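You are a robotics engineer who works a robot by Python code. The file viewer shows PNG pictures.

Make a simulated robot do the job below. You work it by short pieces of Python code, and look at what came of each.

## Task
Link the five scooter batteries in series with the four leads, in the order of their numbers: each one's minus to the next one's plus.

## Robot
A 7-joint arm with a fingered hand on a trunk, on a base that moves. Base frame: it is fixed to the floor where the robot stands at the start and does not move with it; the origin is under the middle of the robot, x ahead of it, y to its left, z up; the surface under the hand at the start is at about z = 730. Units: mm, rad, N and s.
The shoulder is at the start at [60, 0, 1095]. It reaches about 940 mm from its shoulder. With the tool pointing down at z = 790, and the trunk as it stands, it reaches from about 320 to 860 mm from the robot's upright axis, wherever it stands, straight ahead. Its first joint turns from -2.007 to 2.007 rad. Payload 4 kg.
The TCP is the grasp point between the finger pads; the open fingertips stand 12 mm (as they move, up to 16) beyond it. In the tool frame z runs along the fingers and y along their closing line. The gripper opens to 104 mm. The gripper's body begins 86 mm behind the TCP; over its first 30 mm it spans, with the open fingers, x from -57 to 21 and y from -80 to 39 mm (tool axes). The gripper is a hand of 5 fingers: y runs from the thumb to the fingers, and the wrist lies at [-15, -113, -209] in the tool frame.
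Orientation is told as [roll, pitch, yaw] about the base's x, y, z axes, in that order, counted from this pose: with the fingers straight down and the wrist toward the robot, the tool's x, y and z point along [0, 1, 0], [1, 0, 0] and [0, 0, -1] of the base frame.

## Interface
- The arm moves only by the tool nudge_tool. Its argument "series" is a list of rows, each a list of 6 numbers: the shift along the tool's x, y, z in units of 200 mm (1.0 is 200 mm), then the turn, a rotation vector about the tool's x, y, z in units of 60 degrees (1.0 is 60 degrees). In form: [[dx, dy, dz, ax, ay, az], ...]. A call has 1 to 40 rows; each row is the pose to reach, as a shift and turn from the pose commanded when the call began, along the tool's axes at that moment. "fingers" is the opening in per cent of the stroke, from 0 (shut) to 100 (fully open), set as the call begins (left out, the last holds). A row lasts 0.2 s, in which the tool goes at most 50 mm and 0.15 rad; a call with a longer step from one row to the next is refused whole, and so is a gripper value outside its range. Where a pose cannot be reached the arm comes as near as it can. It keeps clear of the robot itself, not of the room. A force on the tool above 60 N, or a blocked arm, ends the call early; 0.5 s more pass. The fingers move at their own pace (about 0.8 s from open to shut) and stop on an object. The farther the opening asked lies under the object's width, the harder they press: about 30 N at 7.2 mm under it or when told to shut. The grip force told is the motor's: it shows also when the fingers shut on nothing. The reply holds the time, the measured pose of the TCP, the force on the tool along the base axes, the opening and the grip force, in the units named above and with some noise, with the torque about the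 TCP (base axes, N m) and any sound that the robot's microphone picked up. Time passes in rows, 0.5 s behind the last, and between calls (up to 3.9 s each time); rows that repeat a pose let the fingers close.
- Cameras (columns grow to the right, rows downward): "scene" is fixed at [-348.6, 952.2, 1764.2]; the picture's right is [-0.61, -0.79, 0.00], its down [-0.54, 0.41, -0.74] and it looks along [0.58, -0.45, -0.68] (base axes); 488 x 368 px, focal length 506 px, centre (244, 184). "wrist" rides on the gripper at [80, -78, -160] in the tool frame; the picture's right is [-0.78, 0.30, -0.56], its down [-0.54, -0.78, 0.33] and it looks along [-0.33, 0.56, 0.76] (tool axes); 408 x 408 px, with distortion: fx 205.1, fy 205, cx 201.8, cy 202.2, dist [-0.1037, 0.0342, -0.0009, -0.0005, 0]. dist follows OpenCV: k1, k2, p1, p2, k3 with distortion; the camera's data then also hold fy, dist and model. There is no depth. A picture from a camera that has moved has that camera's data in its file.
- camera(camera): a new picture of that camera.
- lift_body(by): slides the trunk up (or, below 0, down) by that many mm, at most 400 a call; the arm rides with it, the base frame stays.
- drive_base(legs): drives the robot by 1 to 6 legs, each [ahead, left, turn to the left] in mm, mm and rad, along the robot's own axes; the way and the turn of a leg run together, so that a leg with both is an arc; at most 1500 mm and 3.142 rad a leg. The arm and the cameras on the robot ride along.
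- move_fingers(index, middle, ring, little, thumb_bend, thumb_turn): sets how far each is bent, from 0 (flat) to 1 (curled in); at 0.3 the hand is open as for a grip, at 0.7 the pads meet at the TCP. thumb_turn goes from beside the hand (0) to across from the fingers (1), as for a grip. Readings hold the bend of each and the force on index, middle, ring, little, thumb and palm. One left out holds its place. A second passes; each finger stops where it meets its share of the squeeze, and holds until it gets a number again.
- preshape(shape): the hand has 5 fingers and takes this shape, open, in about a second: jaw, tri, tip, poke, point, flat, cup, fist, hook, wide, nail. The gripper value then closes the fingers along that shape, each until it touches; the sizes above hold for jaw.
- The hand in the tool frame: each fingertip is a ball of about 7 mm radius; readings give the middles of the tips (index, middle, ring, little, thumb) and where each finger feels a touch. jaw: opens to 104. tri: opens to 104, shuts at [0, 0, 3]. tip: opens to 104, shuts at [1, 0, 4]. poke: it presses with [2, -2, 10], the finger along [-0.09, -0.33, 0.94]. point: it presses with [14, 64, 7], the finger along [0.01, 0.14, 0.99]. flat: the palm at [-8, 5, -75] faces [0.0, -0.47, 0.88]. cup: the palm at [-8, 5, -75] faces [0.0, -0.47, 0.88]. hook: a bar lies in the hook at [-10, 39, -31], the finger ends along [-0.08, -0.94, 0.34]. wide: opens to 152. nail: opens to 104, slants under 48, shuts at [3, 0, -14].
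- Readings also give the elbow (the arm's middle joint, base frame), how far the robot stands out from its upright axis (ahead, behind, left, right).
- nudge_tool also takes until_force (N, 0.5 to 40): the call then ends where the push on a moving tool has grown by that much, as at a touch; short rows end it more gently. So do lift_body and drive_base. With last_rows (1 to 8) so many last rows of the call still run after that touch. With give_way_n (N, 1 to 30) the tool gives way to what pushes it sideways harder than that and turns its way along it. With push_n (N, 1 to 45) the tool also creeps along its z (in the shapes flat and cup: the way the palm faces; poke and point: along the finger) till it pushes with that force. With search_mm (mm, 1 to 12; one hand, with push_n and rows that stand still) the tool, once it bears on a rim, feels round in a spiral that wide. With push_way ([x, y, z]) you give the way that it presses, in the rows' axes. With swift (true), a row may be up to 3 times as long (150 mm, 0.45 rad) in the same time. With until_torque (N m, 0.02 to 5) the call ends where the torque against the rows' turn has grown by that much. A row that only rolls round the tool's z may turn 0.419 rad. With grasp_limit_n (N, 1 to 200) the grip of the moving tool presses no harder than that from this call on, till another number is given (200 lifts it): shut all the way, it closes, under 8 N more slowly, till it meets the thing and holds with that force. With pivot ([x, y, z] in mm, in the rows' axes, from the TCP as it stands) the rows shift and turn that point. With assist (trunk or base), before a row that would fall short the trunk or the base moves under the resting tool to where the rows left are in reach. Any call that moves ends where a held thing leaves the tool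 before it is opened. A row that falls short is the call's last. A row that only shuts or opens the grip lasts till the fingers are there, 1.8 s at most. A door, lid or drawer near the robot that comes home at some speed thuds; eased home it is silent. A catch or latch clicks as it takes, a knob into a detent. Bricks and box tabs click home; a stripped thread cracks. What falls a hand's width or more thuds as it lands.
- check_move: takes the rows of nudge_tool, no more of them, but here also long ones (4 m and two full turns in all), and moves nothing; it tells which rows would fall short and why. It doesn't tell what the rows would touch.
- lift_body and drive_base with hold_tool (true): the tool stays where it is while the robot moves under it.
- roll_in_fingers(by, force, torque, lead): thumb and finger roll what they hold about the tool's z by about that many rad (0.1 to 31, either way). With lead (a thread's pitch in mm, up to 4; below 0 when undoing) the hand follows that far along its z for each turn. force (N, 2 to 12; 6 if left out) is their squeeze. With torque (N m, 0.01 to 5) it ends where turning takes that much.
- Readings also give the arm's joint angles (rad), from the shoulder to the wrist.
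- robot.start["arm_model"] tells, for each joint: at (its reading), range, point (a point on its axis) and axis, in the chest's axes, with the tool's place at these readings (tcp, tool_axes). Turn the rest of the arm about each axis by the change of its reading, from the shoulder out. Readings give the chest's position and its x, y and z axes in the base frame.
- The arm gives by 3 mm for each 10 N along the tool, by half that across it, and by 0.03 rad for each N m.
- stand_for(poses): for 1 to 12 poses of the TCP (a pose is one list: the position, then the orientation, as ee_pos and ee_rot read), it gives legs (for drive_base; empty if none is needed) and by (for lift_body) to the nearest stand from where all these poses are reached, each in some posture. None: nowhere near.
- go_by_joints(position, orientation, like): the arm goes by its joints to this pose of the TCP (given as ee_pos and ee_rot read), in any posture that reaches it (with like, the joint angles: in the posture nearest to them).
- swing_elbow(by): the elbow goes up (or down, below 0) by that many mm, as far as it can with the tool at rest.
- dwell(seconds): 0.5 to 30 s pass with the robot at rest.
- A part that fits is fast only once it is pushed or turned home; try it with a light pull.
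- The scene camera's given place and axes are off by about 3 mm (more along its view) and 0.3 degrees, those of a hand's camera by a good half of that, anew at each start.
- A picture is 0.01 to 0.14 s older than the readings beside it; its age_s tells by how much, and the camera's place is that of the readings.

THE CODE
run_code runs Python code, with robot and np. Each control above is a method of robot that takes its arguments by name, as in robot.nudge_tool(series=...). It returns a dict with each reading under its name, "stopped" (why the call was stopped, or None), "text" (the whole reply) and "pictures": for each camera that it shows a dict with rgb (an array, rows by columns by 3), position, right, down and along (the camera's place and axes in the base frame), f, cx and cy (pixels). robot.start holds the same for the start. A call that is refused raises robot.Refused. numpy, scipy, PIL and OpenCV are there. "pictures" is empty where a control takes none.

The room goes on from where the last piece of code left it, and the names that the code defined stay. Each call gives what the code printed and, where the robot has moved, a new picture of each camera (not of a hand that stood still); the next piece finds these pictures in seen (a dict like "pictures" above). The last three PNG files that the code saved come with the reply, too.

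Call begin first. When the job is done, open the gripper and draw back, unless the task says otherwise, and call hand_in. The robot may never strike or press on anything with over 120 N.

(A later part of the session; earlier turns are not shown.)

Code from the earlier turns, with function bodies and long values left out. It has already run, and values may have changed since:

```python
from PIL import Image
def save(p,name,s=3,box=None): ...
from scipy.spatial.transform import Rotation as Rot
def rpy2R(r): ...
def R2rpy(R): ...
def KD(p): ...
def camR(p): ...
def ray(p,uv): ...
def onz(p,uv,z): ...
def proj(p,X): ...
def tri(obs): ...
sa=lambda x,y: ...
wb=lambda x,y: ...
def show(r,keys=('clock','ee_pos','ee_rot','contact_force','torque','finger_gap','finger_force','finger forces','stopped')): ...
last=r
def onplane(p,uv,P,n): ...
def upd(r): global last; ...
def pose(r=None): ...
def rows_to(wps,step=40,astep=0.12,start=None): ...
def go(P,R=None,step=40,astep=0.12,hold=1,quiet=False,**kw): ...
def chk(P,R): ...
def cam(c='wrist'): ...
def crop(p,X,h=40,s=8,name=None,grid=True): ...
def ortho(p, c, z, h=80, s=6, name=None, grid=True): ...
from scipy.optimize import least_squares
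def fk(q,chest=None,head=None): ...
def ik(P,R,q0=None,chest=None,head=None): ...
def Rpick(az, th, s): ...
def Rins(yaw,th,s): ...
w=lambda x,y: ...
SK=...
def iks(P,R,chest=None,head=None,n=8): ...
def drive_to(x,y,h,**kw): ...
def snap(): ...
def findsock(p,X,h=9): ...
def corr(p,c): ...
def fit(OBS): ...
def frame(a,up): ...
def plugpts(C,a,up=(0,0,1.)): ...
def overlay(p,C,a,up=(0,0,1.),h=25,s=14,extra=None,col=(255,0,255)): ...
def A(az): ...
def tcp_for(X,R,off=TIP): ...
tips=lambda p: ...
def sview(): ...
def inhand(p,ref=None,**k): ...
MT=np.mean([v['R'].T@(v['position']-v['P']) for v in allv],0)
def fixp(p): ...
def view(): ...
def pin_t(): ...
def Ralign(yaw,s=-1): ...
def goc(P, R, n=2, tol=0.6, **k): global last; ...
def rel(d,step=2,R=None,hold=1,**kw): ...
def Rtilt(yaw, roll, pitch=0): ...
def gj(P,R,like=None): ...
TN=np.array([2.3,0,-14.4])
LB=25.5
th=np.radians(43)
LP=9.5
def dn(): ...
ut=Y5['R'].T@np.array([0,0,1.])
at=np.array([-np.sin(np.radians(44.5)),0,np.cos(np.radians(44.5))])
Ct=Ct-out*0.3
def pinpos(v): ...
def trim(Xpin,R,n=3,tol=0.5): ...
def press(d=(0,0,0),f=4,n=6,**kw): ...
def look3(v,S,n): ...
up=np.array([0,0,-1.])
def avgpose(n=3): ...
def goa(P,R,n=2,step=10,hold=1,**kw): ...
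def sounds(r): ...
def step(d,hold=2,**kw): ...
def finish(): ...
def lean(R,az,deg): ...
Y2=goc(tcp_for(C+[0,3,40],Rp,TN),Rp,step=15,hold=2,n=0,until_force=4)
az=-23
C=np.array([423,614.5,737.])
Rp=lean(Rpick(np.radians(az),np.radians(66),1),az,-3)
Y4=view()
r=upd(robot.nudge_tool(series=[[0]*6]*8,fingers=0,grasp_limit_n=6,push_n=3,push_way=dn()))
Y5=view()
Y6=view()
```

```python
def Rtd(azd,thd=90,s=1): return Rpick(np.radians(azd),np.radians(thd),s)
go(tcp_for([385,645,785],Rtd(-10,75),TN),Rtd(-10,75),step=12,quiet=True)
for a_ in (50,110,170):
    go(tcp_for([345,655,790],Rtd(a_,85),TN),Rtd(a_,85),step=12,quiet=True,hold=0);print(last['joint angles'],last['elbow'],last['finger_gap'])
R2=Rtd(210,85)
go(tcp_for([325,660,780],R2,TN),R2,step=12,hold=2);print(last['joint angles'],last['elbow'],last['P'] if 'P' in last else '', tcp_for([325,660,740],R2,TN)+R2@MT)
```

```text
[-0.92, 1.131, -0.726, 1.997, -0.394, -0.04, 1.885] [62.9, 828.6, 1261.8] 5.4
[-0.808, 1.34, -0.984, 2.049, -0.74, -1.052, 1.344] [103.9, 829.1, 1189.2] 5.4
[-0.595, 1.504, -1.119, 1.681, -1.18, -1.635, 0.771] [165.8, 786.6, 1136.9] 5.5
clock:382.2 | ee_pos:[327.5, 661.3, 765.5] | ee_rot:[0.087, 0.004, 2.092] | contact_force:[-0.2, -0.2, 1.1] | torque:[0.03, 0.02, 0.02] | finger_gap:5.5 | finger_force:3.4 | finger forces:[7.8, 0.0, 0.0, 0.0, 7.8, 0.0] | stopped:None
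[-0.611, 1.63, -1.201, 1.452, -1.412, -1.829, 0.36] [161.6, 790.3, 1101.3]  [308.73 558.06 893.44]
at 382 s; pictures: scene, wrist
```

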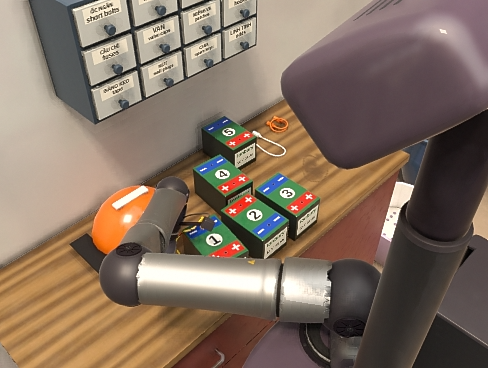

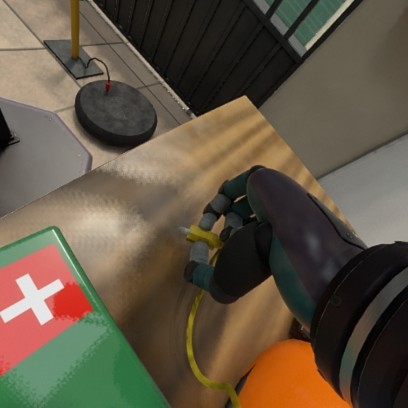

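```python
rel([0,0,-25],6,until_force=2.5)
rel([0,0,-20],1.5,until_force=2)
r=upd(robot.nudge_tool(series=[[0]*6]*3,fingers=30));show(r)
rel([0,0,50],10)
rel([0,0,100],25)
go([330,660,900],rpy2R([0,0,0.9]),quiet=True)
go([340,625,880],rpy2R([0,0,0.0]),hold=3);print(last['joint angles'],last['elbow'])
Y1=view();Sx=sview()
Image.fromarray(np.hstack([ortho(Y1,(335,650),737,50,6),ortho(Sx,(335,650),737,50,6)])).save('a.png')
```

```text
clock:383.8 | ee_pos:[326.5, 660.5, 740.8] | ee_rot:[0.089, 0.003, 2.089] | contact_force:[-0.1, -1.3, 0.3] | torque:[0.02, 0.02, 0.01] | finger_gap:5.5 | finger_force:3.0 | finger forces:[7.8, 0.1, 0.0, 0.0, 7.8, 0.0] | stopped:None
clock:386.6 | ee_pos:[327.7, 661.0, 729.2] | ee_rot:[0.089, 0.005, 2.089] | contact_force:[1.1, -1.0, 1.5] | torque:[-0.04, 0.01, -0.02] | finger_gap:5.8 | finger_force:3.5 | finger forces:[8.7, 0.0, 0.1, 0.0, 8.8, 0.0] | stopped:stopped in row 11: the force on the tool changed by as much as was asked; the commanded pose now lies on the row's line, as far along as the tool got
clock:388.0 | ee_pos:[327.8, 661.0, 729.1] | ee_rot:[0.089, 0.005, 2.089] | contact_force:[-0.4, 0.5, 0.1] | torque:[0.0, -0.02, -0.02] | finger_gap:32.8 | finger_force:0.1 | finger forces:[0.0, 0.0, 0.0, 0.1, 0.1, 0.1] | stopped:None
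clock:389.6 | ee_pos:[327.4, 659.8, 776.7] | ee_rot:[0.087, 0.005, 2.089] | contact_force:[0.4, 0.6, -0.3] | torque:[-0.01, -0.02, 0.02] | finger_gap:32.6 | finger_force:0.0 | finger forces:[0.1, 0.1, 0.0, 0.0, 0.0, 0.0] | stopped:None
clock:390.9 | ee_pos:[328.2, 661.0, 878.4] | ee_rot:[0.087, 0.005, 2.089] | contact_force:[-0.2, -0.6, 0.8] | torque:[0.01, -0.02, -0.03] | finger_gap:32.6 | finger_force:0.0 | finger forces:[0.0, 0.0, 0.0, 0.0, 0.0, 0.0] | stopped:None
clock:395.6 | ee_pos:[341.1, 625.8, 880.4] | ee_rot:[0.002, 0.0, 0.0] | contact_force:[-0.3, -0.9, 0.5] | torque:[0.02, -0.03, 0.01] | finger_gap:32.6 | finger_force:0.0 | finger forces:[0.1, 0.1, 0.1, 0.0, 0.0, 0.0] | stopped:None
[-0.972, 1.051, -1.124, 2.182, -0.972, -0.665, 1.674] [40.2, 819.1, 1295.1]
at 396 s; pictures: scene, wrist, a.png
```

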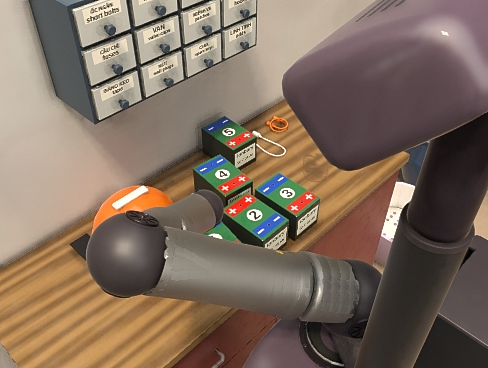

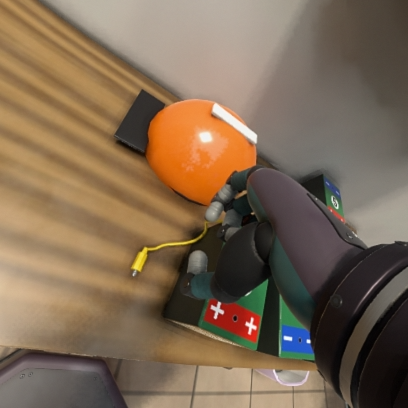

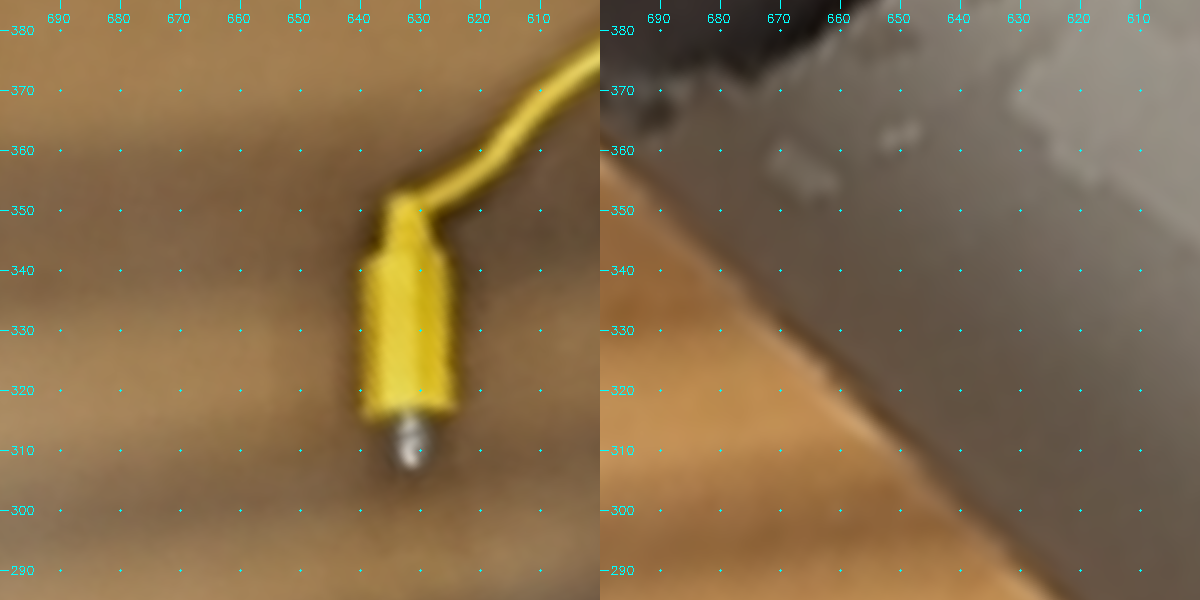

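```python
def pinch(C,az,R,back=1.5,opening=24,hover=12,name='a.png',close=True):
    G=np.array(C)-A(az)*back
    goa(tcp_for(G+[0,0,hover],R,TN),R,step=8,fingers=opening)
    rel([0,0,-hover-5],1.5,until_force=2.5)
    v=view();print('tips',tips(v))
    im=[overlay(v,C,A(az),h=28,s=10,extra=tips(v))]
    if close:
        r=upd(robot.nudge_tool(series=[[0]*6]*8,fingers=0,grasp_limit_n=5,push_n=3,push_way=dn()));show(r);print(r['fingertips'])
        v=view();print('tips',tips(v)); im.append(overlay(v,C,A(az),h=28,s=10,extra=tips(v)))
    Image.fromarray(np.hstack(im)).save(name); return v
az=-179;C=np.array([329.5,632.2,737.]);Rp=Rtd(az,72,-1)
go(tcp_for(C+[0,10,130],Rp,TN),Rp,quiet=True);print(last['joint angles'],last['elbow'])
go(tcp_for(C+[0,0,40],Rp,TN),Rp,step=15,quiet=True,fingers=24)
v=pinch(C,az,Rp)
```

```text
[-0.414, 0.951, -0.204, 1.522, -0.344, 1.216, 2.059] [149.8, 700.4, 1324.4]
clock:403.1 | ee_pos:[323.9, 634.2, 736.2] | ee_rot:[-0.312, 0.003, -1.554] | contact_force:[-0.1, -0.1, -0.6] | torque:[-0.03, -0.03, 0.04] | finger_gap:25.8 | finger_force:0.2 | finger forces:[0.0, 0.1, 0.1, 0.0, 0.0, 0.1] | stopped:None
clock:405.7 | ee_pos:[323.7, 632.4, 724.1] | ee_rot:[-0.309, 0.002, -1.555] | contact_force:[-0.2, 0.9, 2.2] | torque:[-0.03, -0.04, -0.04] | finger_gap:26.1 | finger_force:0.0 | finger forces:[1.8, 0.0, 0.1, 0.0, 0.0, 0.0] | stopped:stopped in row 10: the force on the tool changed by as much as was asked; the commanded pose now lies on the row's line, as far along as the tool got
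tips [[331.69 612.06 737.16]
 [331.41 653.66 738.69]]
clock:408.6 | ee_pos:[323.7, 633.5, 724.8] | ee_rot:[-0.309, 0.002, -1.555] | contact_force:[-0.4, 0.7, 3.4] | torque:[-0.05, -0.02, -0.02] | finger_gap:10.9 | finger_force:4.9 | finger forces:[6.5, 0.0, 0.1, 0.0, 4.9, 0.1] | stopped:None
[[3.0, 11.3, -13.3], [-8.7, -3.1, -56.2], [-25.0, -4.7, -63.3], [-37.2, -5.7, -69.2], [2.9, -14.0, -15.3]]
tips [[330.08 621.13 737.24]
 [330.21 646.44 739.18]]
at 409 s; pictures: scene, wrist, a.png
```

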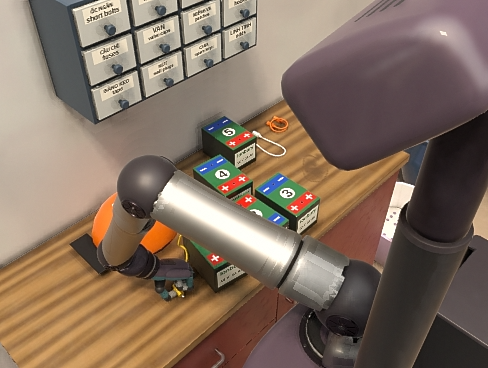

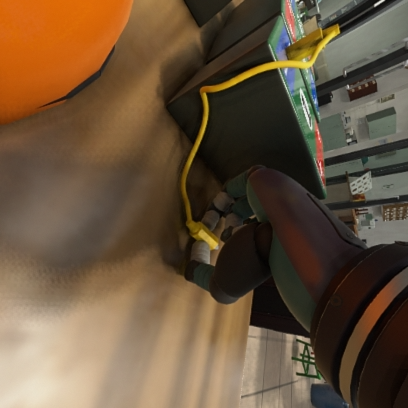

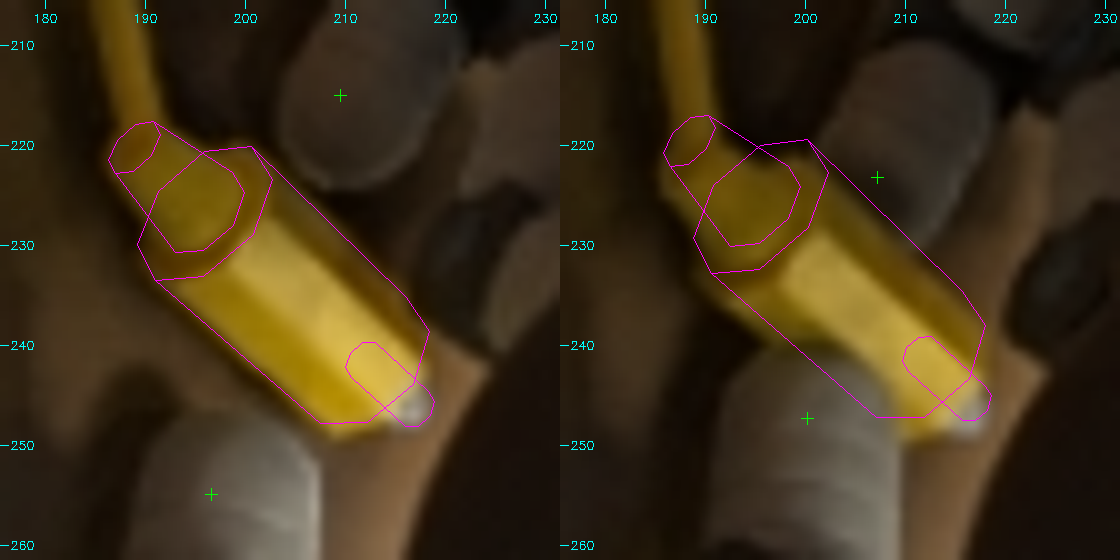

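```python
az=-142;C=np.array([328,623,737.]);Rp=Rtd(az,72,-1)
rel([0,0,5],3)
go(tcp_for(C-A(az)*1.5+[0,0,5],Rp,TN),Rp,step=5,astep=0.08,hold=2)
rel([0,0,-9],1.2,until_force=2)
v=view();print(tips(v))
r=upd(robot.nudge_tool(series=[[0]*6]*3,fingers=25));show(r)
rel([0,0,16],5)
Y1=view()
Rp=Rtd(az,43,-1)
go(tcp_for(C+[0,0,20],Rp,TN),Rp,astep=0.08,hold=3,until_force=4);print(last['joint angles'],last['elbow'])
Y2=view();Sx=sview()
Image.fromarray(np.hstack([overlay(Y1,C,A(az),h=28,s=10),overlay(Y2,C,A(az),h=28,s=10),overlay(Sx,C,A(az),h=14,s=20)])).save('a.png')
```

```text
clock:409.6 | ee_pos:[323.8, 634.1, 727.7] | ee_rot:[-0.309, 0.002, -1.555] | contact_force:[-0.5, 0.7, 0.4] | torque:[-0.02, -0.01, 0.01] | finger_gap:11.1 | finger_force:3.0 | finger forces:[2.9, 0.0, 0.0, 0.0, 2.8, 0.1] | stopped:None
clock:412.0 | ee_pos:[323.7, 618.7, 729.2] | ee_rot:[-0.32, -0.002, -0.909] | contact_force:[-0.7, -0.1, 0.4] | torque:[0.0, -0.01, 0.03] | finger_gap:11.1 | finger_force:3.2 | finger forces:[2.8, 0.0, 0.0, 0.0, 2.8, 0.0] | stopped:None
clock:413.9 | ee_pos:[325.2, 620.6, 726.3] | ee_rot:[-0.32, -0.002, -0.909] | contact_force:[-0.2, 0.8, 0.4] | torque:[0.01, 0.03, -0.01] | finger_gap:11.2 | finger_force:2.8 | finger forces:[3.0, 0.0, 0.1, 0.0, 2.9, 0.1] | stopped:stopped in row 7: the force on the tool changed by as much as was asked; the commanded pose now lies on the row's line, as far along as the tool got
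[[336.51 613.58 737.17]
 [320.65 635.21 739.16]]
clock:415.4 | ee_pos:[325.2, 620.5, 726.4] | ee_rot:[-0.32, -0.002, -0.909] | contact_force:[0.9, -0.2, -0.4] | torque:[-0.01, -0.02, 0.02] | finger_gap:26.6 | finger_force:0.0 | finger forces:[0.1, 0.0, 0.0, 0.0, 0.0, 0.0] | stopped:None
clock:416.8 | ee_pos:[323.7, 617.2, 740.7] | ee_rot:[-0.319, -0.003, -0.911] | contact_force:[0.5, 0.0, 0.8] | torque:[0.01, 0.02, -0.03] | finger_gap:26.6 | finger_force:0.0 | finger forces:[0.0, 0.1, 0.1, 0.1, 0.0, 0.0] | stopped:None
clock:418.9 | ee_pos:[318.7, 617.1, 749.8] | ee_rot:[-0.814, 0.0, -0.906] | contact_force:[-0.1, 1.1, 0.0] | torque:[-0.01, -0.02, -0.03] | finger_gap:26.6 | finger_force:0.1 | finger forces:[0.0, 0.1, 0.1, 0.0, 0.0, 0.0] | stopped:None
[-0.475, 1.325, -0.19, 1.314, -0.606, 1.243, 1.559] [186.0, 746.4, 1206.3]
at 419 s; pictures: scene, wrist, a.png
```

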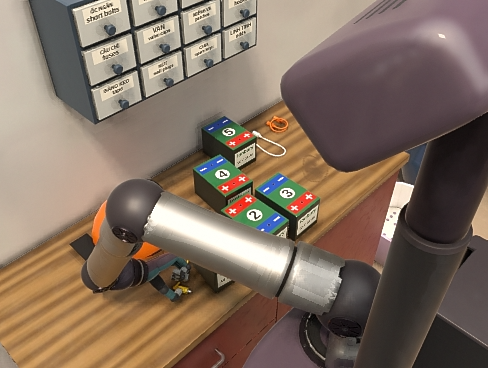

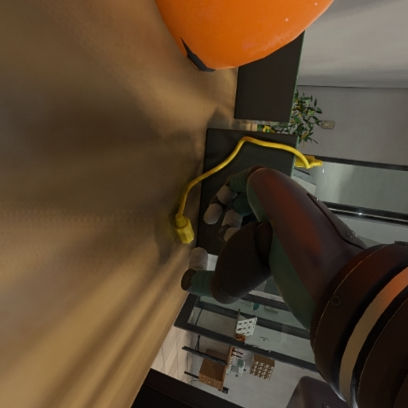

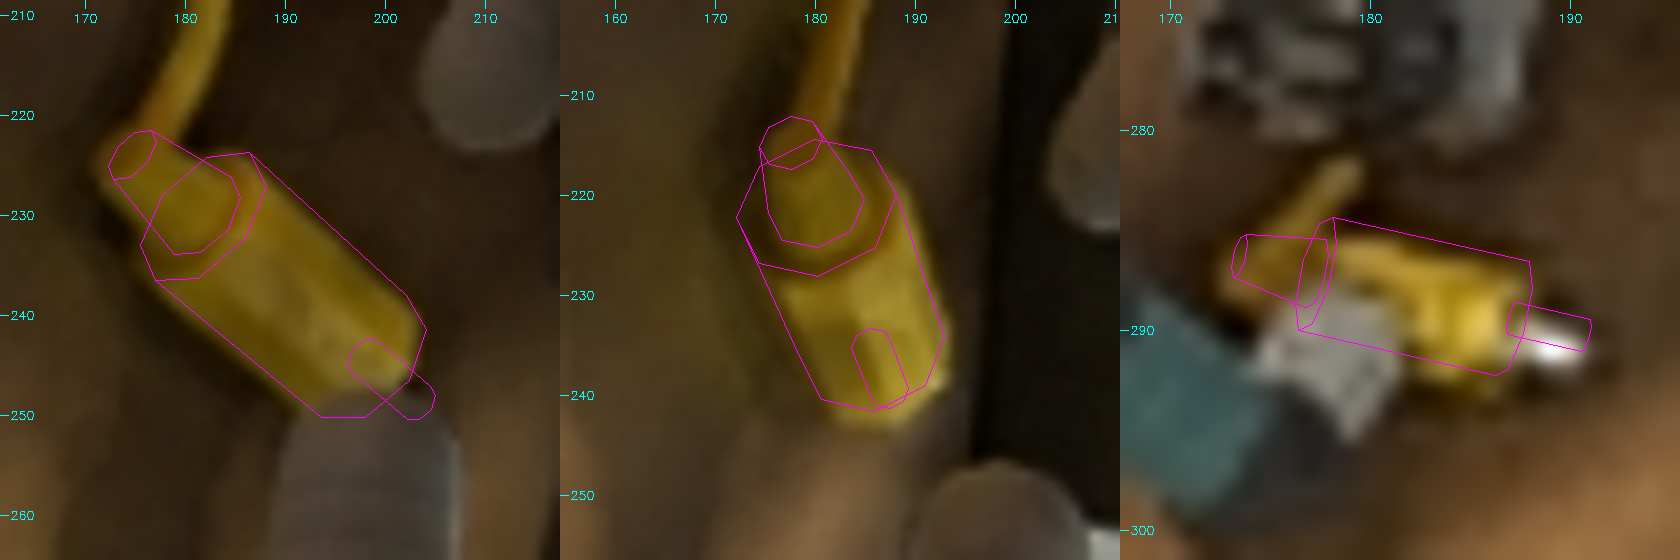

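```python
C=np.array([327.5,624.6,737.])
v=pinch(C,az,Rp,back=2.5,hover=10)
def setgrip(v,C,az):
    global Ct,at,ut
    ft=np.array(last['fingertips']); Ct=v['R'].T@(C-v['P']); Ct[1]=(ft[0,1]+ft[4,1])/2-0.3; at=v['R'].T@A(az); at[1]=0; at/=np.linalg.norm(at); ut=v['R'].T@np.array([0,0,1.]); print(Ct,at)
setgrip(v,C,az)
upd(robot.nudge_tool(series=[[0]*6]*2,fingers=0,grasp_limit_n=10))
rel([0,0,30],8,hold=1)
Y6=view()
go([335,625,850],rpy2R([-0.65,0,-0.8]),step=20,astep=0.08,quiet=True,hold=0)
go([350,590,925],rpy2R([-0.1,0,-0.5]),step=20,astep=0.1,quiet=True,hold=0)
Ri=Rins(-0.2,th,-1)
go([370,480,915],Ri,step=20,astep=0.1,hold=2);print(last['joint angles'],last['elbow'],last['fingertips'])
Y7=view();Sx=sview()
Image.fromarray(np.hstack([inhand(Y6,h=20,s=14,extra=tips(Y6)),inhand(Y7,h=20,s=14,extra=tips(Y7)),inhand(Sx,Y7,h=14,s=20,extra=tips(Y7))])).save('b.png')
```

```text
clock:420.9 | ee_pos:[320.3, 618.1, 739.2] | ee_rot:[-0.825, 0.006, -0.906] | contact_force:[-0.4, -0.1, 0.2] | torque:[0.01, -0.02, 0.0] | finger_gap:25.8 | finger_force:0.1 | finger forces:[0.0, 0.0, 0.0, 0.1, 0.0, 0.1] | stopped:None
clock:423.0 | ee_pos:[319.4, 619.4, 729.9] | ee_rot:[-0.825, 0.006, -0.906] | contact_force:[0.0, -0.2, -0.4] | torque:[0.0, -0.01, 0.0] | finger_gap:25.7 | finger_force:0.1 | finger forces:[0.2, 0.1, 0.0, 0.0, 0.0, 0.0] | stopped:stopped in row 8: the force on the tool changed by as much as was asked; the commanded pose now lies on the row's line, as far along as the tool got
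tips [[342.34 609.16 738.46]
 [318.65 642.43 739.03]]
clock:425.6 | ee_pos:[318.9, 619.1, 730.3] | ee_rot:[-0.825, 0.005, -0.906] | contact_force:[-0.3, -0.7, 3.1] | torque:[0.02, -0.05, -0.01] | finger_gap:11.3 | finger_force:5.3 | finger forces:[7.3, 0.0, 0.1, 0.0, 5.5, 0.1] | stopped:None
[[1.8, 12.2, -14.1], [-7.5, -2.6, -57.0], [-24.2, -5.4, -63.4], [-36.4, -7.2, -68.8], [2.8, -14.5, -15.8]]
tips [[337.18 615.52 739.01]
 [322.24 637.73 739.56]]
[  1.95  -1.45 -11.21] [-0.68  0.    0.73]
clock:427.6 | ee_pos:[320.9, 618.5, 759.2] | ee_rot:[-0.825, 0.006, -0.906] | contact_force:[-0.4, -0.4, -0.1] | torque:[-0.03, -0.01, 0.0] | finger_gap:9.0 | finger_force:4.3 | finger forces:[4.9, 0.1, 0.0, 0.0, 4.9, 0.0] | stopped:None
clock:433.8 | ee_pos:[371.2, 479.5, 913.6] | ee_rot:[0.754, 0.001, -0.198] | contact_force:[-0.4, 0.2, -0.4] | torque:[0.02, 0.0, 0.01] | finger_gap:9.0 | finger_force:4.7 | finger forces:[4.7, 0.0, 0.0, 0.0, 4.8, 0.0] | stopped:None
[0.103, 0.92, -0.73, 1.997, -1.176, -1.281, 1.642] [188.9, 559.7, 1333.2] [[2.6, 11.6, -12.4], [-8.2, -2.7, -56.9], [-24.9, -4.5, -63.8], [-37.0, -6.1, -68.6], [3.9, -13.7, -14.9]]
at 434 s; pictures: scene, wrist, a.png, b.png
```

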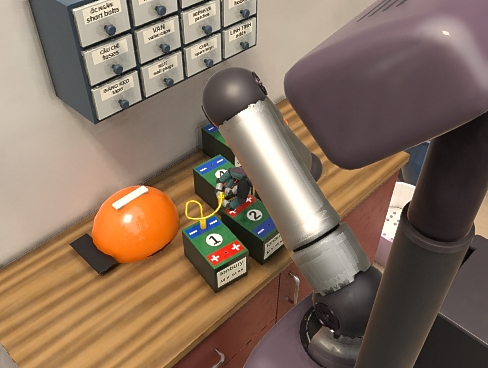

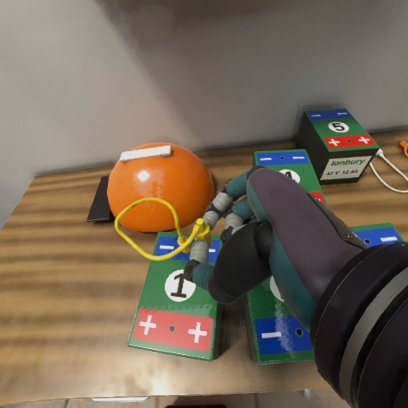

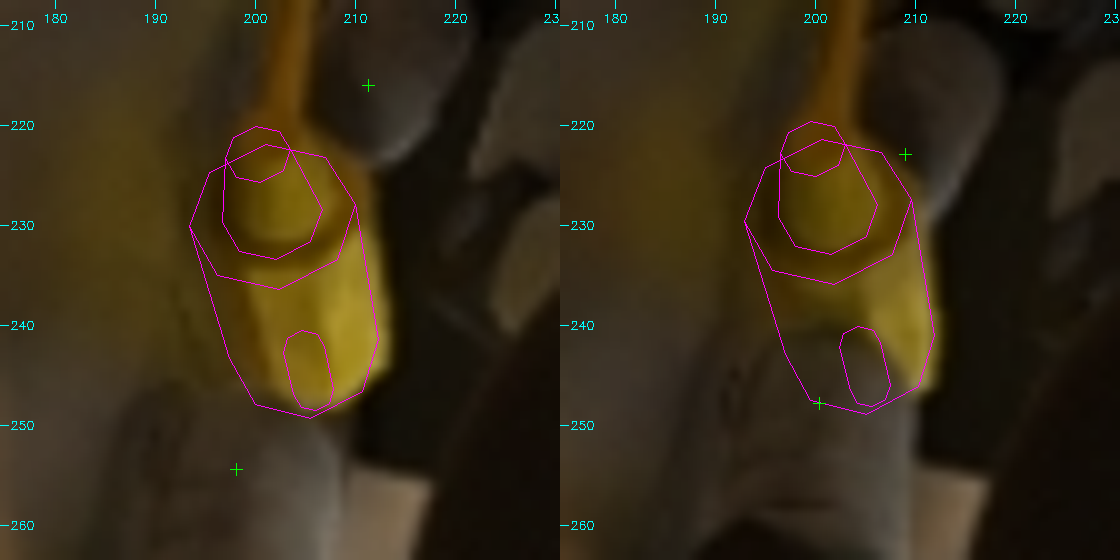

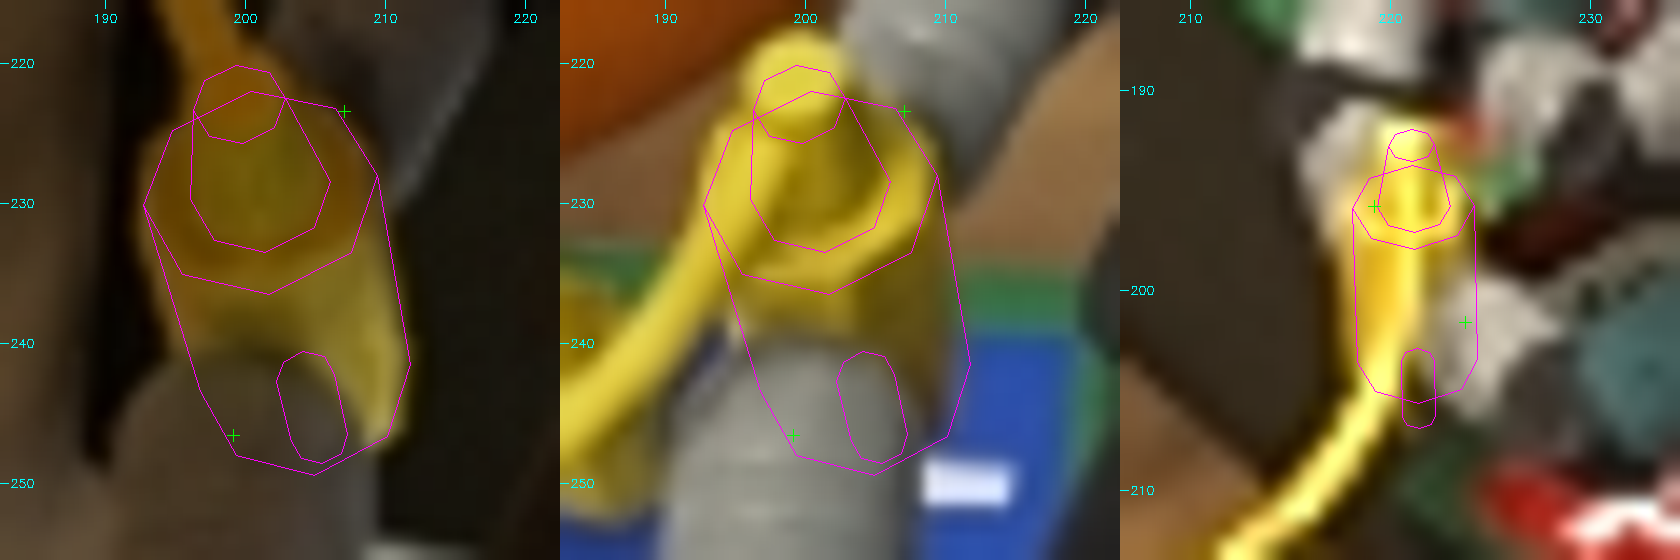

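```python
def fit_hand(v,rear=None,relief=None,edges=(),scene=None,srear=None,sfront=None,ax_sd=1.5):
    global Ct,at
    C0=Ct.copy();a0=at.copy();e1=np.array([0,1.,0]);e2=np.cross(e1,a0)
    def get(x):
        a=a0+e1*x[3]+e2*x[4]; return C0+a0*x[0]+e1*x[1]+e2*x[2],a/np.linalg.norm(a)
    def res(x):
        c,a=get(x); cw=v['P']+v['R']@c; aw=v['R']@a; o=[x[0]/ax_sd,x[1]/1.0,x[2]/2,x[3]/0.035,x[4]/0.1]
        if rear: o+=list((proj(v,cw-aw*LB/2)[0]-rear)/0.4)
        if relief: o+=list((proj(v,cw-aw*(LB/2+11))[0]-relief)/0.5)
        for uv in edges:
            oo,d=ray(v,uv); n=np.cross(d,aw); n/=np.linalg.norm(n); o.append((abs((cw-oo)@n)-7.0)/0.35)
        if srear: o+=list((proj(scene,cw-aw*LB/2)[0]-srear)/0.5)
        if sfront: o+=list((proj(scene,cw+aw*(LB/2+LP))[0]-sfront)/0.5)
        return np.array(o)
    s=least_squares(res,np.zeros(5)); Ct,at=get(s.x); print('fit',s.x,'res',s.fun,'Ct',Ct,'theta',np.degrees(np.arctan2(-at[0],at[2])),'ay',at[1],'pin',pin_t())
fit_hand(Y7,rear=(200.8,227.7),relief=(199.2,221),edges=[(210.3,240),(194.6,238)])
Ri=Ralign(-0.2)
go(SK['2+']+[0,0,25]-Ri@pin_t(),Ri,step=15,hold=1,quiet=True)
goa(SK['2+']+[0,0,6]-Ri@pin_t(),Ri,step=6,hold=2)
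Y7=view();Sx=sview();print(last['joint angles'],last['elbow']);print('pin',pinpos(Y7)-SK['2+'])
def look4(v,S,n): Image.fromarray(np.vstack([np.hstack([inhand(v,h=20,s=14,extra=[SK[n]]),inhand(S,v,h=14,s=20,extra=[SK[n]])]),np.hstack([crop(v,v['P']+v['R']@Ct,20,14),crop(S,v['P']+v['R']@Ct,14,20)])])).save('a.png')
look4(Y7,Sx,'2+')
for n in ['2-','4-','5+','1+']: print(n,findsock(Y7,SK[n])[0]-SK[n])
```

```text
fit [-0.79  0.55  0.89 -0.01  0.03] res [-0.53  0.55  0.45 -0.27  0.28 -0.46  0.38  0.29 -0.13 -0.12  0.14] Ct [  3.14  -0.9  -11.18] theta 41.14462995578366 ay -0.009564404373559777 pin [-11.5   -1.12   5.57]
clock:438.6 | ee_pos:[404.4, 395.6, 845.1] | ee_rot:[0.722, -0.008, -0.203] | contact_force:[0.5, -0.5, -0.2] | torque:[-0.01, -0.02, 0.04] | finger_gap:9.0 | finger_force:4.6 | finger forces:[4.6, 0.0, 0.0, 0.0, 4.6, 0.0] | stopped:None
[0.302, 1.175, -0.688, 1.689, -1.161, -1.316, 1.646] [228.7, 501.0, 1255.9]
pin [-1.41 -0.21  7.33]
2- [ 1.19 -0.3   0.  ]
4- [2.1  0.06 0.  ]
5+ [2.43 0.12 0.  ]
1+ [1.09 0.05 0.  ]
at 439 s; pictures: scene, wrist, a.png
```

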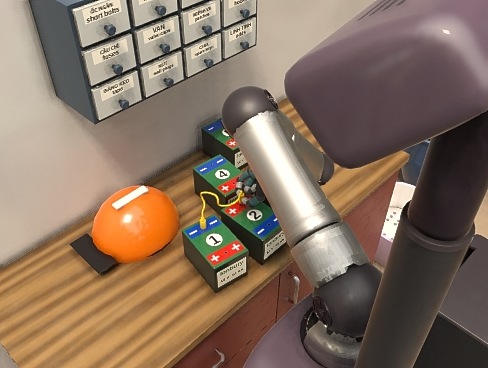

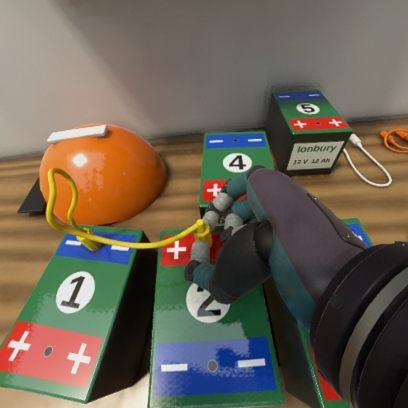

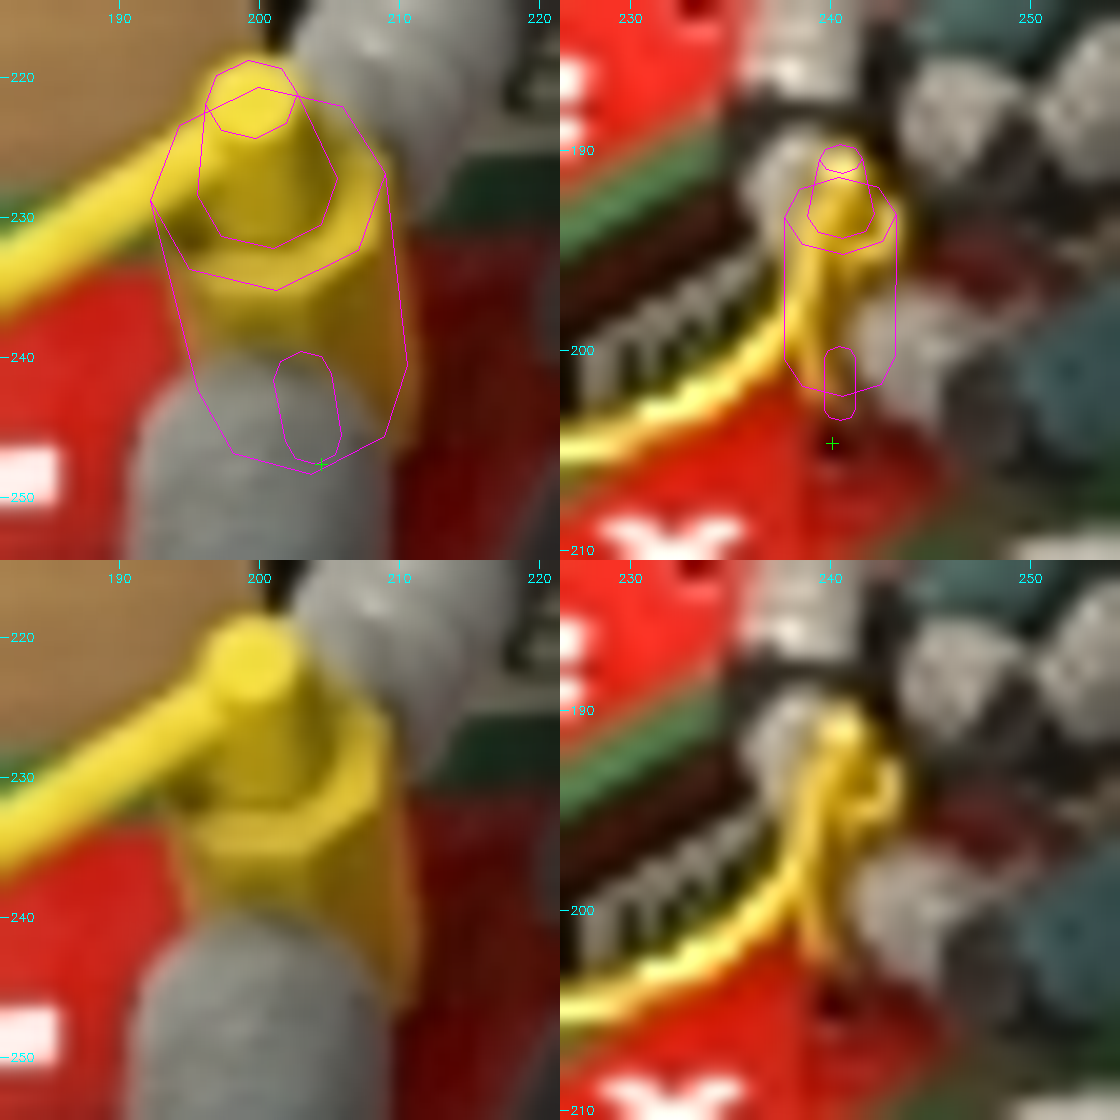

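```python
def refine(v,names):
    ob=[]
    for n in names:
        Y,uv,_=findsock(v,SK[n])
        if np.linalg.norm(Y-SK[n])<4.5: ob.append((n,uv))
    s=least_squares(lambda c:np.r_[np.concatenate([(proj(corr(v,c),SK[n])[0]-uv)/.35 for n,uv in ob]),c[:3]/1.2,c[3:]/3],np.zeros(6),loss='soft_l1')
    q=fixp(corr(v,s.x)); print('refine',[n for n,_ in ob],q['P']-v['P'],'res',np.abs(s.fun[:-6]).max()*.35); return q
vis=['2-','4-','5+','1+']
Yr=refine(Y7,vis)
fit_hand(Yr,rear=(201.2,227.8),relief=(199.5,221.5),edges=[(211.2,242),(195,239)])
e=SK['2+']-pinpos(Yr);print('need',e)
step([e[0],e[1],e[2]+4],hold=3)
Yr=refine(view(),vis);e=SK['2+']-pinpos(Yr);print('need',e)
if np.linalg.norm(e[:2])>0.7:
    step([e[0]*.8,e[1]*.8,0],hold=3);Yr=refine(view(),vis);e=SK['2+']-pinpos(Yr);print('need',e)
r=rel([0,0,e[2]-6],0.7,until_force=2)
Yr=refine(view(),vis);Sx=sview();print('pin',pinpos(Yr)-SK['2+']);look3(Yr,Sx,'2+')
```

```text
refine ['2-', '4-', '5+', '1+'] [-1.2   0.1  -0.37] res 0.21316127209689736
fit [-0.13 -0.04 -0.41  0.01 -0.  ] res [-0.09 -0.04 -0.2   0.28 -0.03 -0.61  0.6   0.26 -0.55  0.37  0.77] Ct [  2.92  -0.95 -11.55] theta 41.29809632803268 ay 0.0002945814232202376 pin [-11.77  -0.94   5.17]
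need [ 2.55  0.6  -7.08]
[405.8, 395.3, 841.8] [-0.16, 0.05, -0.2] 5.1 9.0 [] None
refine ['2-', '4-', '5+', '1+'] [-0.45 -0.99 -0.62] res 0.5856483564364225
need [-0.07  0.6  -3.27]
clock:441.7 | ee_pos:[407.4, 395.6, 839.1] | ee_rot:[0.722, -0.008, -0.201] | contact_force:[1.4, 0.3, 1.1] | torque:[0.01, -0.02, -0.02] | finger_gap:9.5 | finger_force:5.0 | finger forces:[5.4, 0.0, 0.1, 0.0, 4.6, 0.0] | stopped:stopped in row 9: the force on the tool changed by as much as was asked; the commanded pose now lies on the row's line, as far along as the tool got
refine ['2-', '4-', '5+', '1+'] [-1.19 -1.71 -1.19] res 0.6700229100929391
pin [ 1.4  -0.01 -0.24]
at 442 s; pictures: scene, wrist, a.png
```

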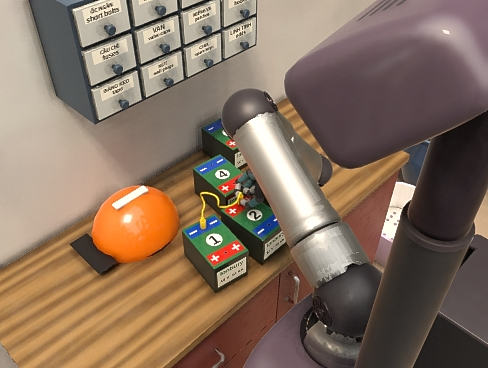

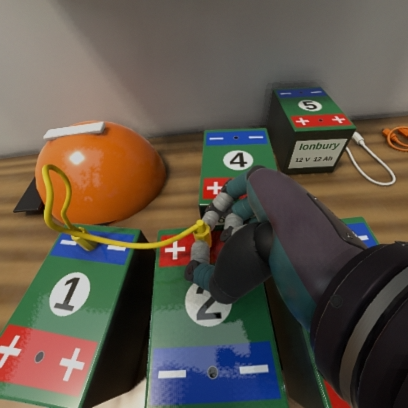

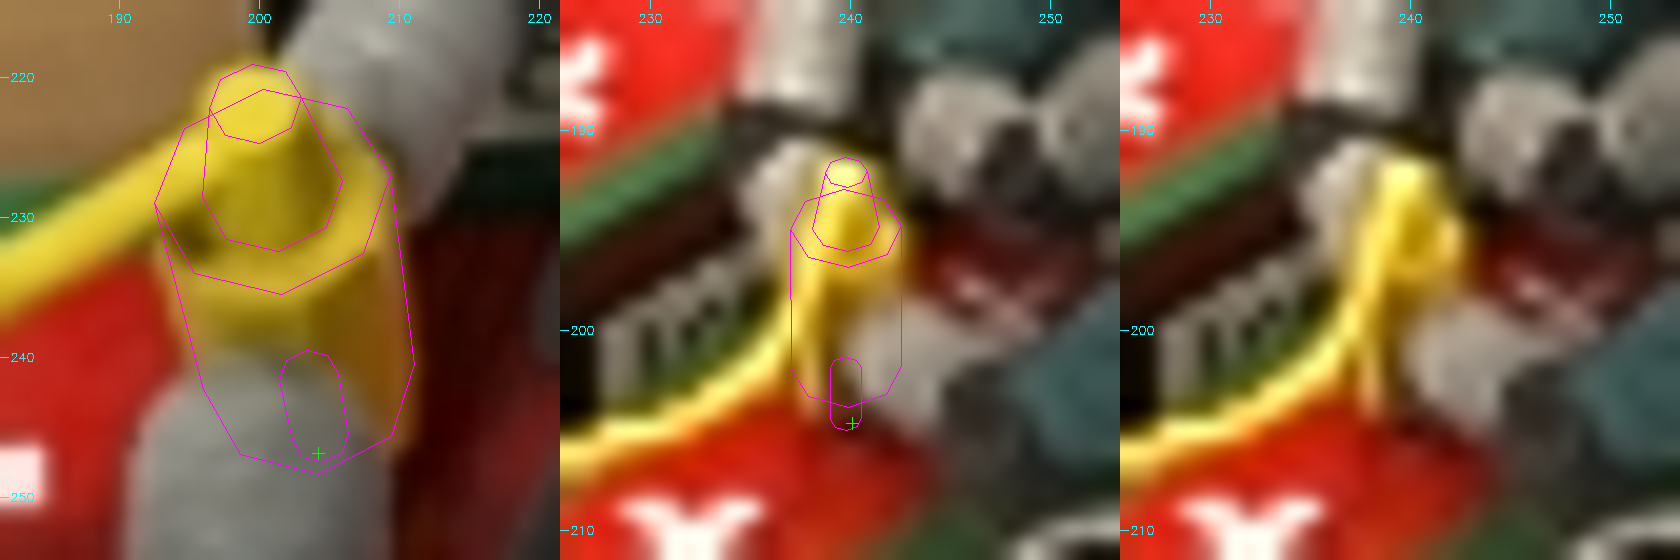

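```python
r=press((0,0,0),4,8)
Yr=refine(view(),vis);Sx=sview();print('pin',pinpos(Yr)-SK['2+']);look3(Yr,Sx,'2+')
```

```text
clock:443.9 | ee_pos:[407.0, 396.2, 836.2] | ee_rot:[0.722, -0.008, -0.203] | contact_force:[0.6, -0.3, 3.7] | torque:[-0.02, 0.01, -0.01] | finger_gap:9.0 | finger_force:10.3 | finger forces:[10.2, 0.1, 0.0, 0.0, 10.0, 0.1] | stopped:None
mean [0.22, -0.11, 2.93] []
refine ['2-', '4-', '5+', '1+'] [ 0.32 -0.75 -1.71] res 1.0381999360868122
pin [ 0.88 -0.13 -2.72]
at 444 s; pictures: scene, wrist, a.png
```

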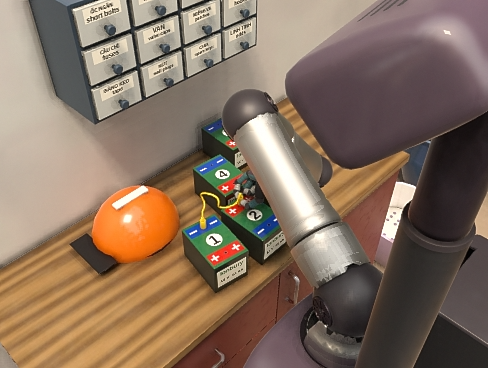

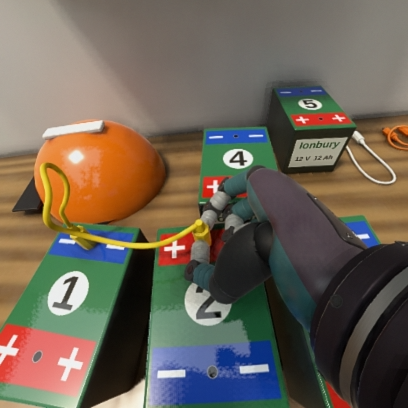

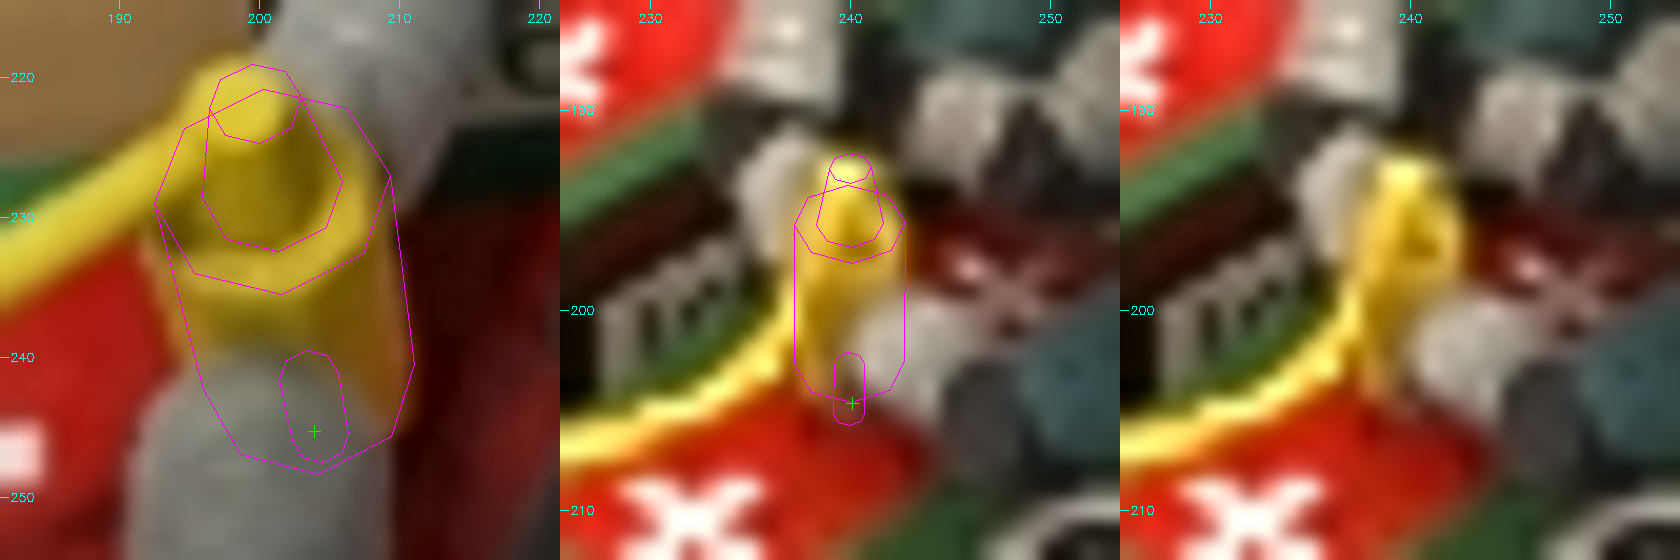

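```python
ims=[]
for f in (7,10):
    r=press((0,0,0),f,8,grasp_limit_n=16)
    Yr=refine(view(),vis);Sx=sview();print('pin',pinpos(Yr)-SK['2+'])
    ims.append(np.hstack([inhand(Yr,h=20,s=14,extra=[SK['2+']]),overlay(Sx,SK['2+']+[0,0,LB/2+5],up,(1,0,0),h=14,s=20)]))
    if r['stopped']: break
Image.fromarray(np.vstack(ims)).save('a.png')
```

```text
clock:445.8 | ee_pos:[407.0, 395.5, 834.6] | ee_rot:[0.72, -0.013, -0.201] | contact_force:[1.3, 0.8, 5.5] | torque:[-0.05, 0.05, 0.01] | finger_gap:8.5 | finger_force:15.9 | finger forces:[16.9, 0.1, 0.0, 0.0, 16.1, 0.1] | stopped:None
mean [1.07, -0.46, 5.22] []
refine ['2-', '4-', '5+', '1+'] [-1.03  0.29 -0.08] res 0.8051659479850741
pin [ 1.64  0.32 -3.5 ]
clock:447.6 | ee_pos:[407.4, 395.6, 834.0] | ee_rot:[0.722, -0.013, -0.201] | contact_force:[2.0, -0.2, 9.6] | torque:[-0.01, 0.02, -0.02] | finger_gap:9.1 | finger_force:16.1 | finger forces:[17.7, 0.0, 0.0, 0.0, 15.8, 0.0] | stopped:None
mean [1.69, -0.26, 7.57] []
refine ['2-', '4-', '5+', '1+'] [-0.46 -0.43  0.68] res 1.1018434095724388
pin [ 1.66  0.15 -5.59]
at 448 s; pictures: scene, wrist, a.png
```

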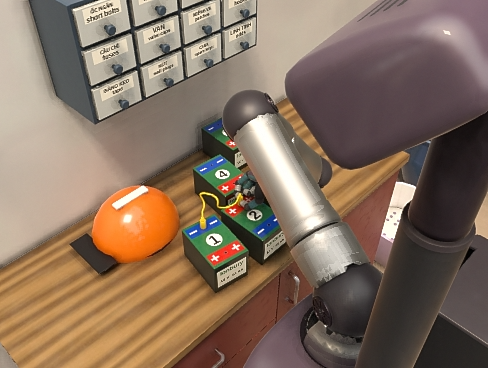

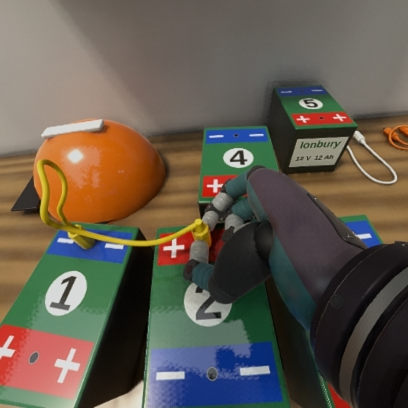

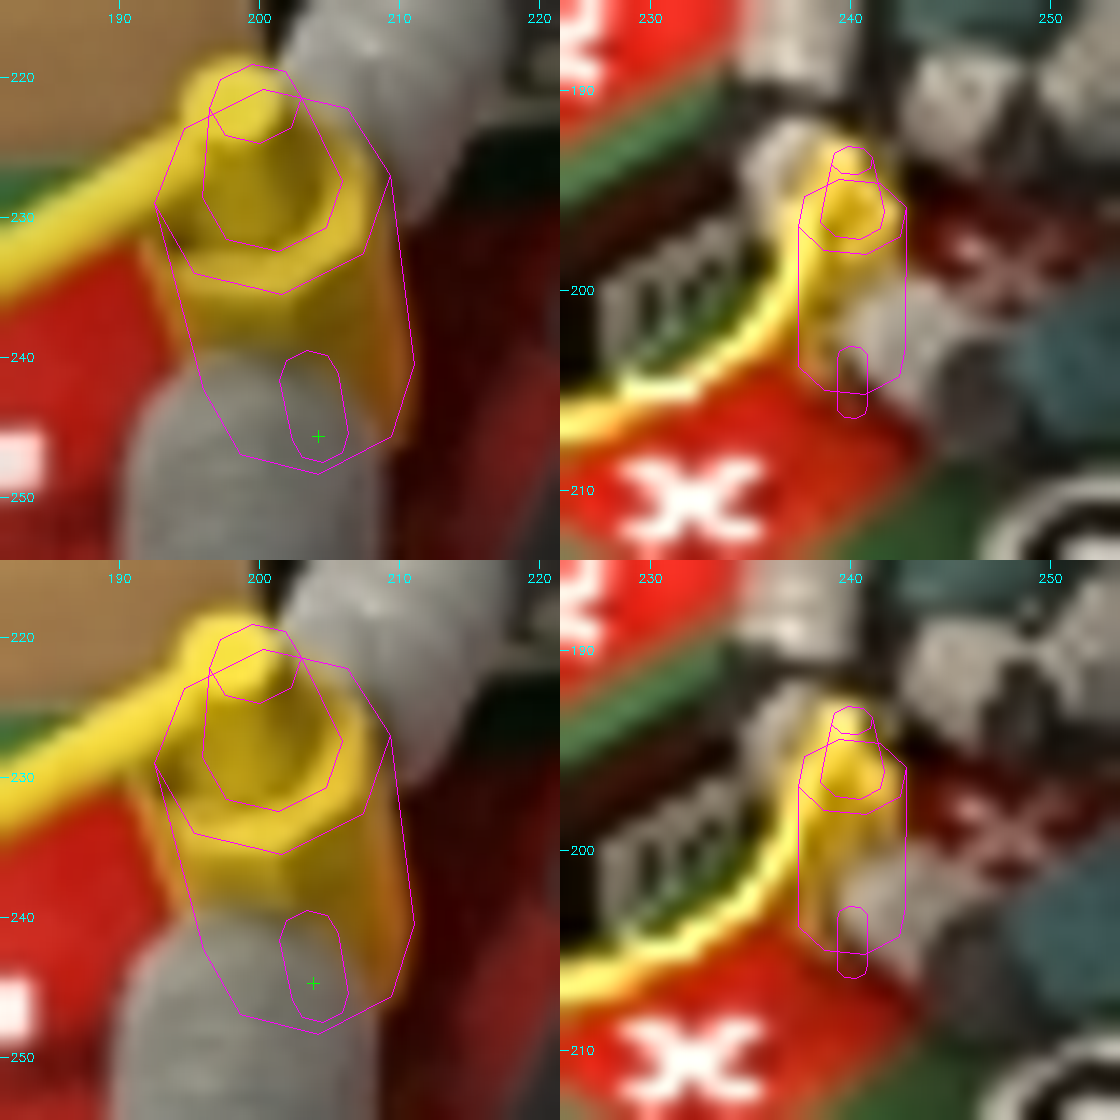

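```python
def home(nmax=8,fmax=19):
    for i in range(nmax):
        f=last.get('mean force') or [0,0,0]
        lat=np.clip(np.array(f[:2])*0.15,-0.4,0.4)
        r=step([lat[0],lat[1],-1.4]); print('   ',r['finger forces'])
        if sounds(r) or r['mean force'][2]>fmax or r['stopped']: break
    return r
r=home()
Yr=refine(view(),vis);Sx=sview();print('pin',pinpos(Yr)-SK['2+'])
Image.fromarray(np.hstack([inhand(Yr,h=20,s=14,extra=[SK['2+']]),overlay(Sx,SK['2+']+[0,0,LB/2],up,(1,0,0),h=14,s=20)])).save('a.png')
```

```text
[407.9, 396.2, 831.2] [0.78, -0.92, 10.28] 15.9 9.1 [] None
    [17.2, 0.1, 0.0, 0.0, 16.9, 0.0]
[408.1, 396.0, 830.8] [-0.88, -0.13, 12.2] 16.1 9.2 [] None
    [16.9, 0.0, 0.0, 0.0, 19.0, 0.0]
[407.9, 395.6, 827.6] [-0.07, 0.63, 10.36] 15.6 9.2 [] None
    [16.2, 0.1, 0.1, 0.0, 17.3, 0.0]
[407.2, 394.9, 827.0] [-0.8, 0.68, 10.46] 16.2 9.3 ['heard: snap'] None
    [16.9, 0.0, 1.0, 0.0, 19.1, 0.1]
refine ['2-', '4-', '5+', '1+'] [ 0.06 -0.13 -0.42] res 1.2188935991931658
pin [  1.79  -0.08 -11.19]
at 451 s; pictures: scene, wrist, a.png
```

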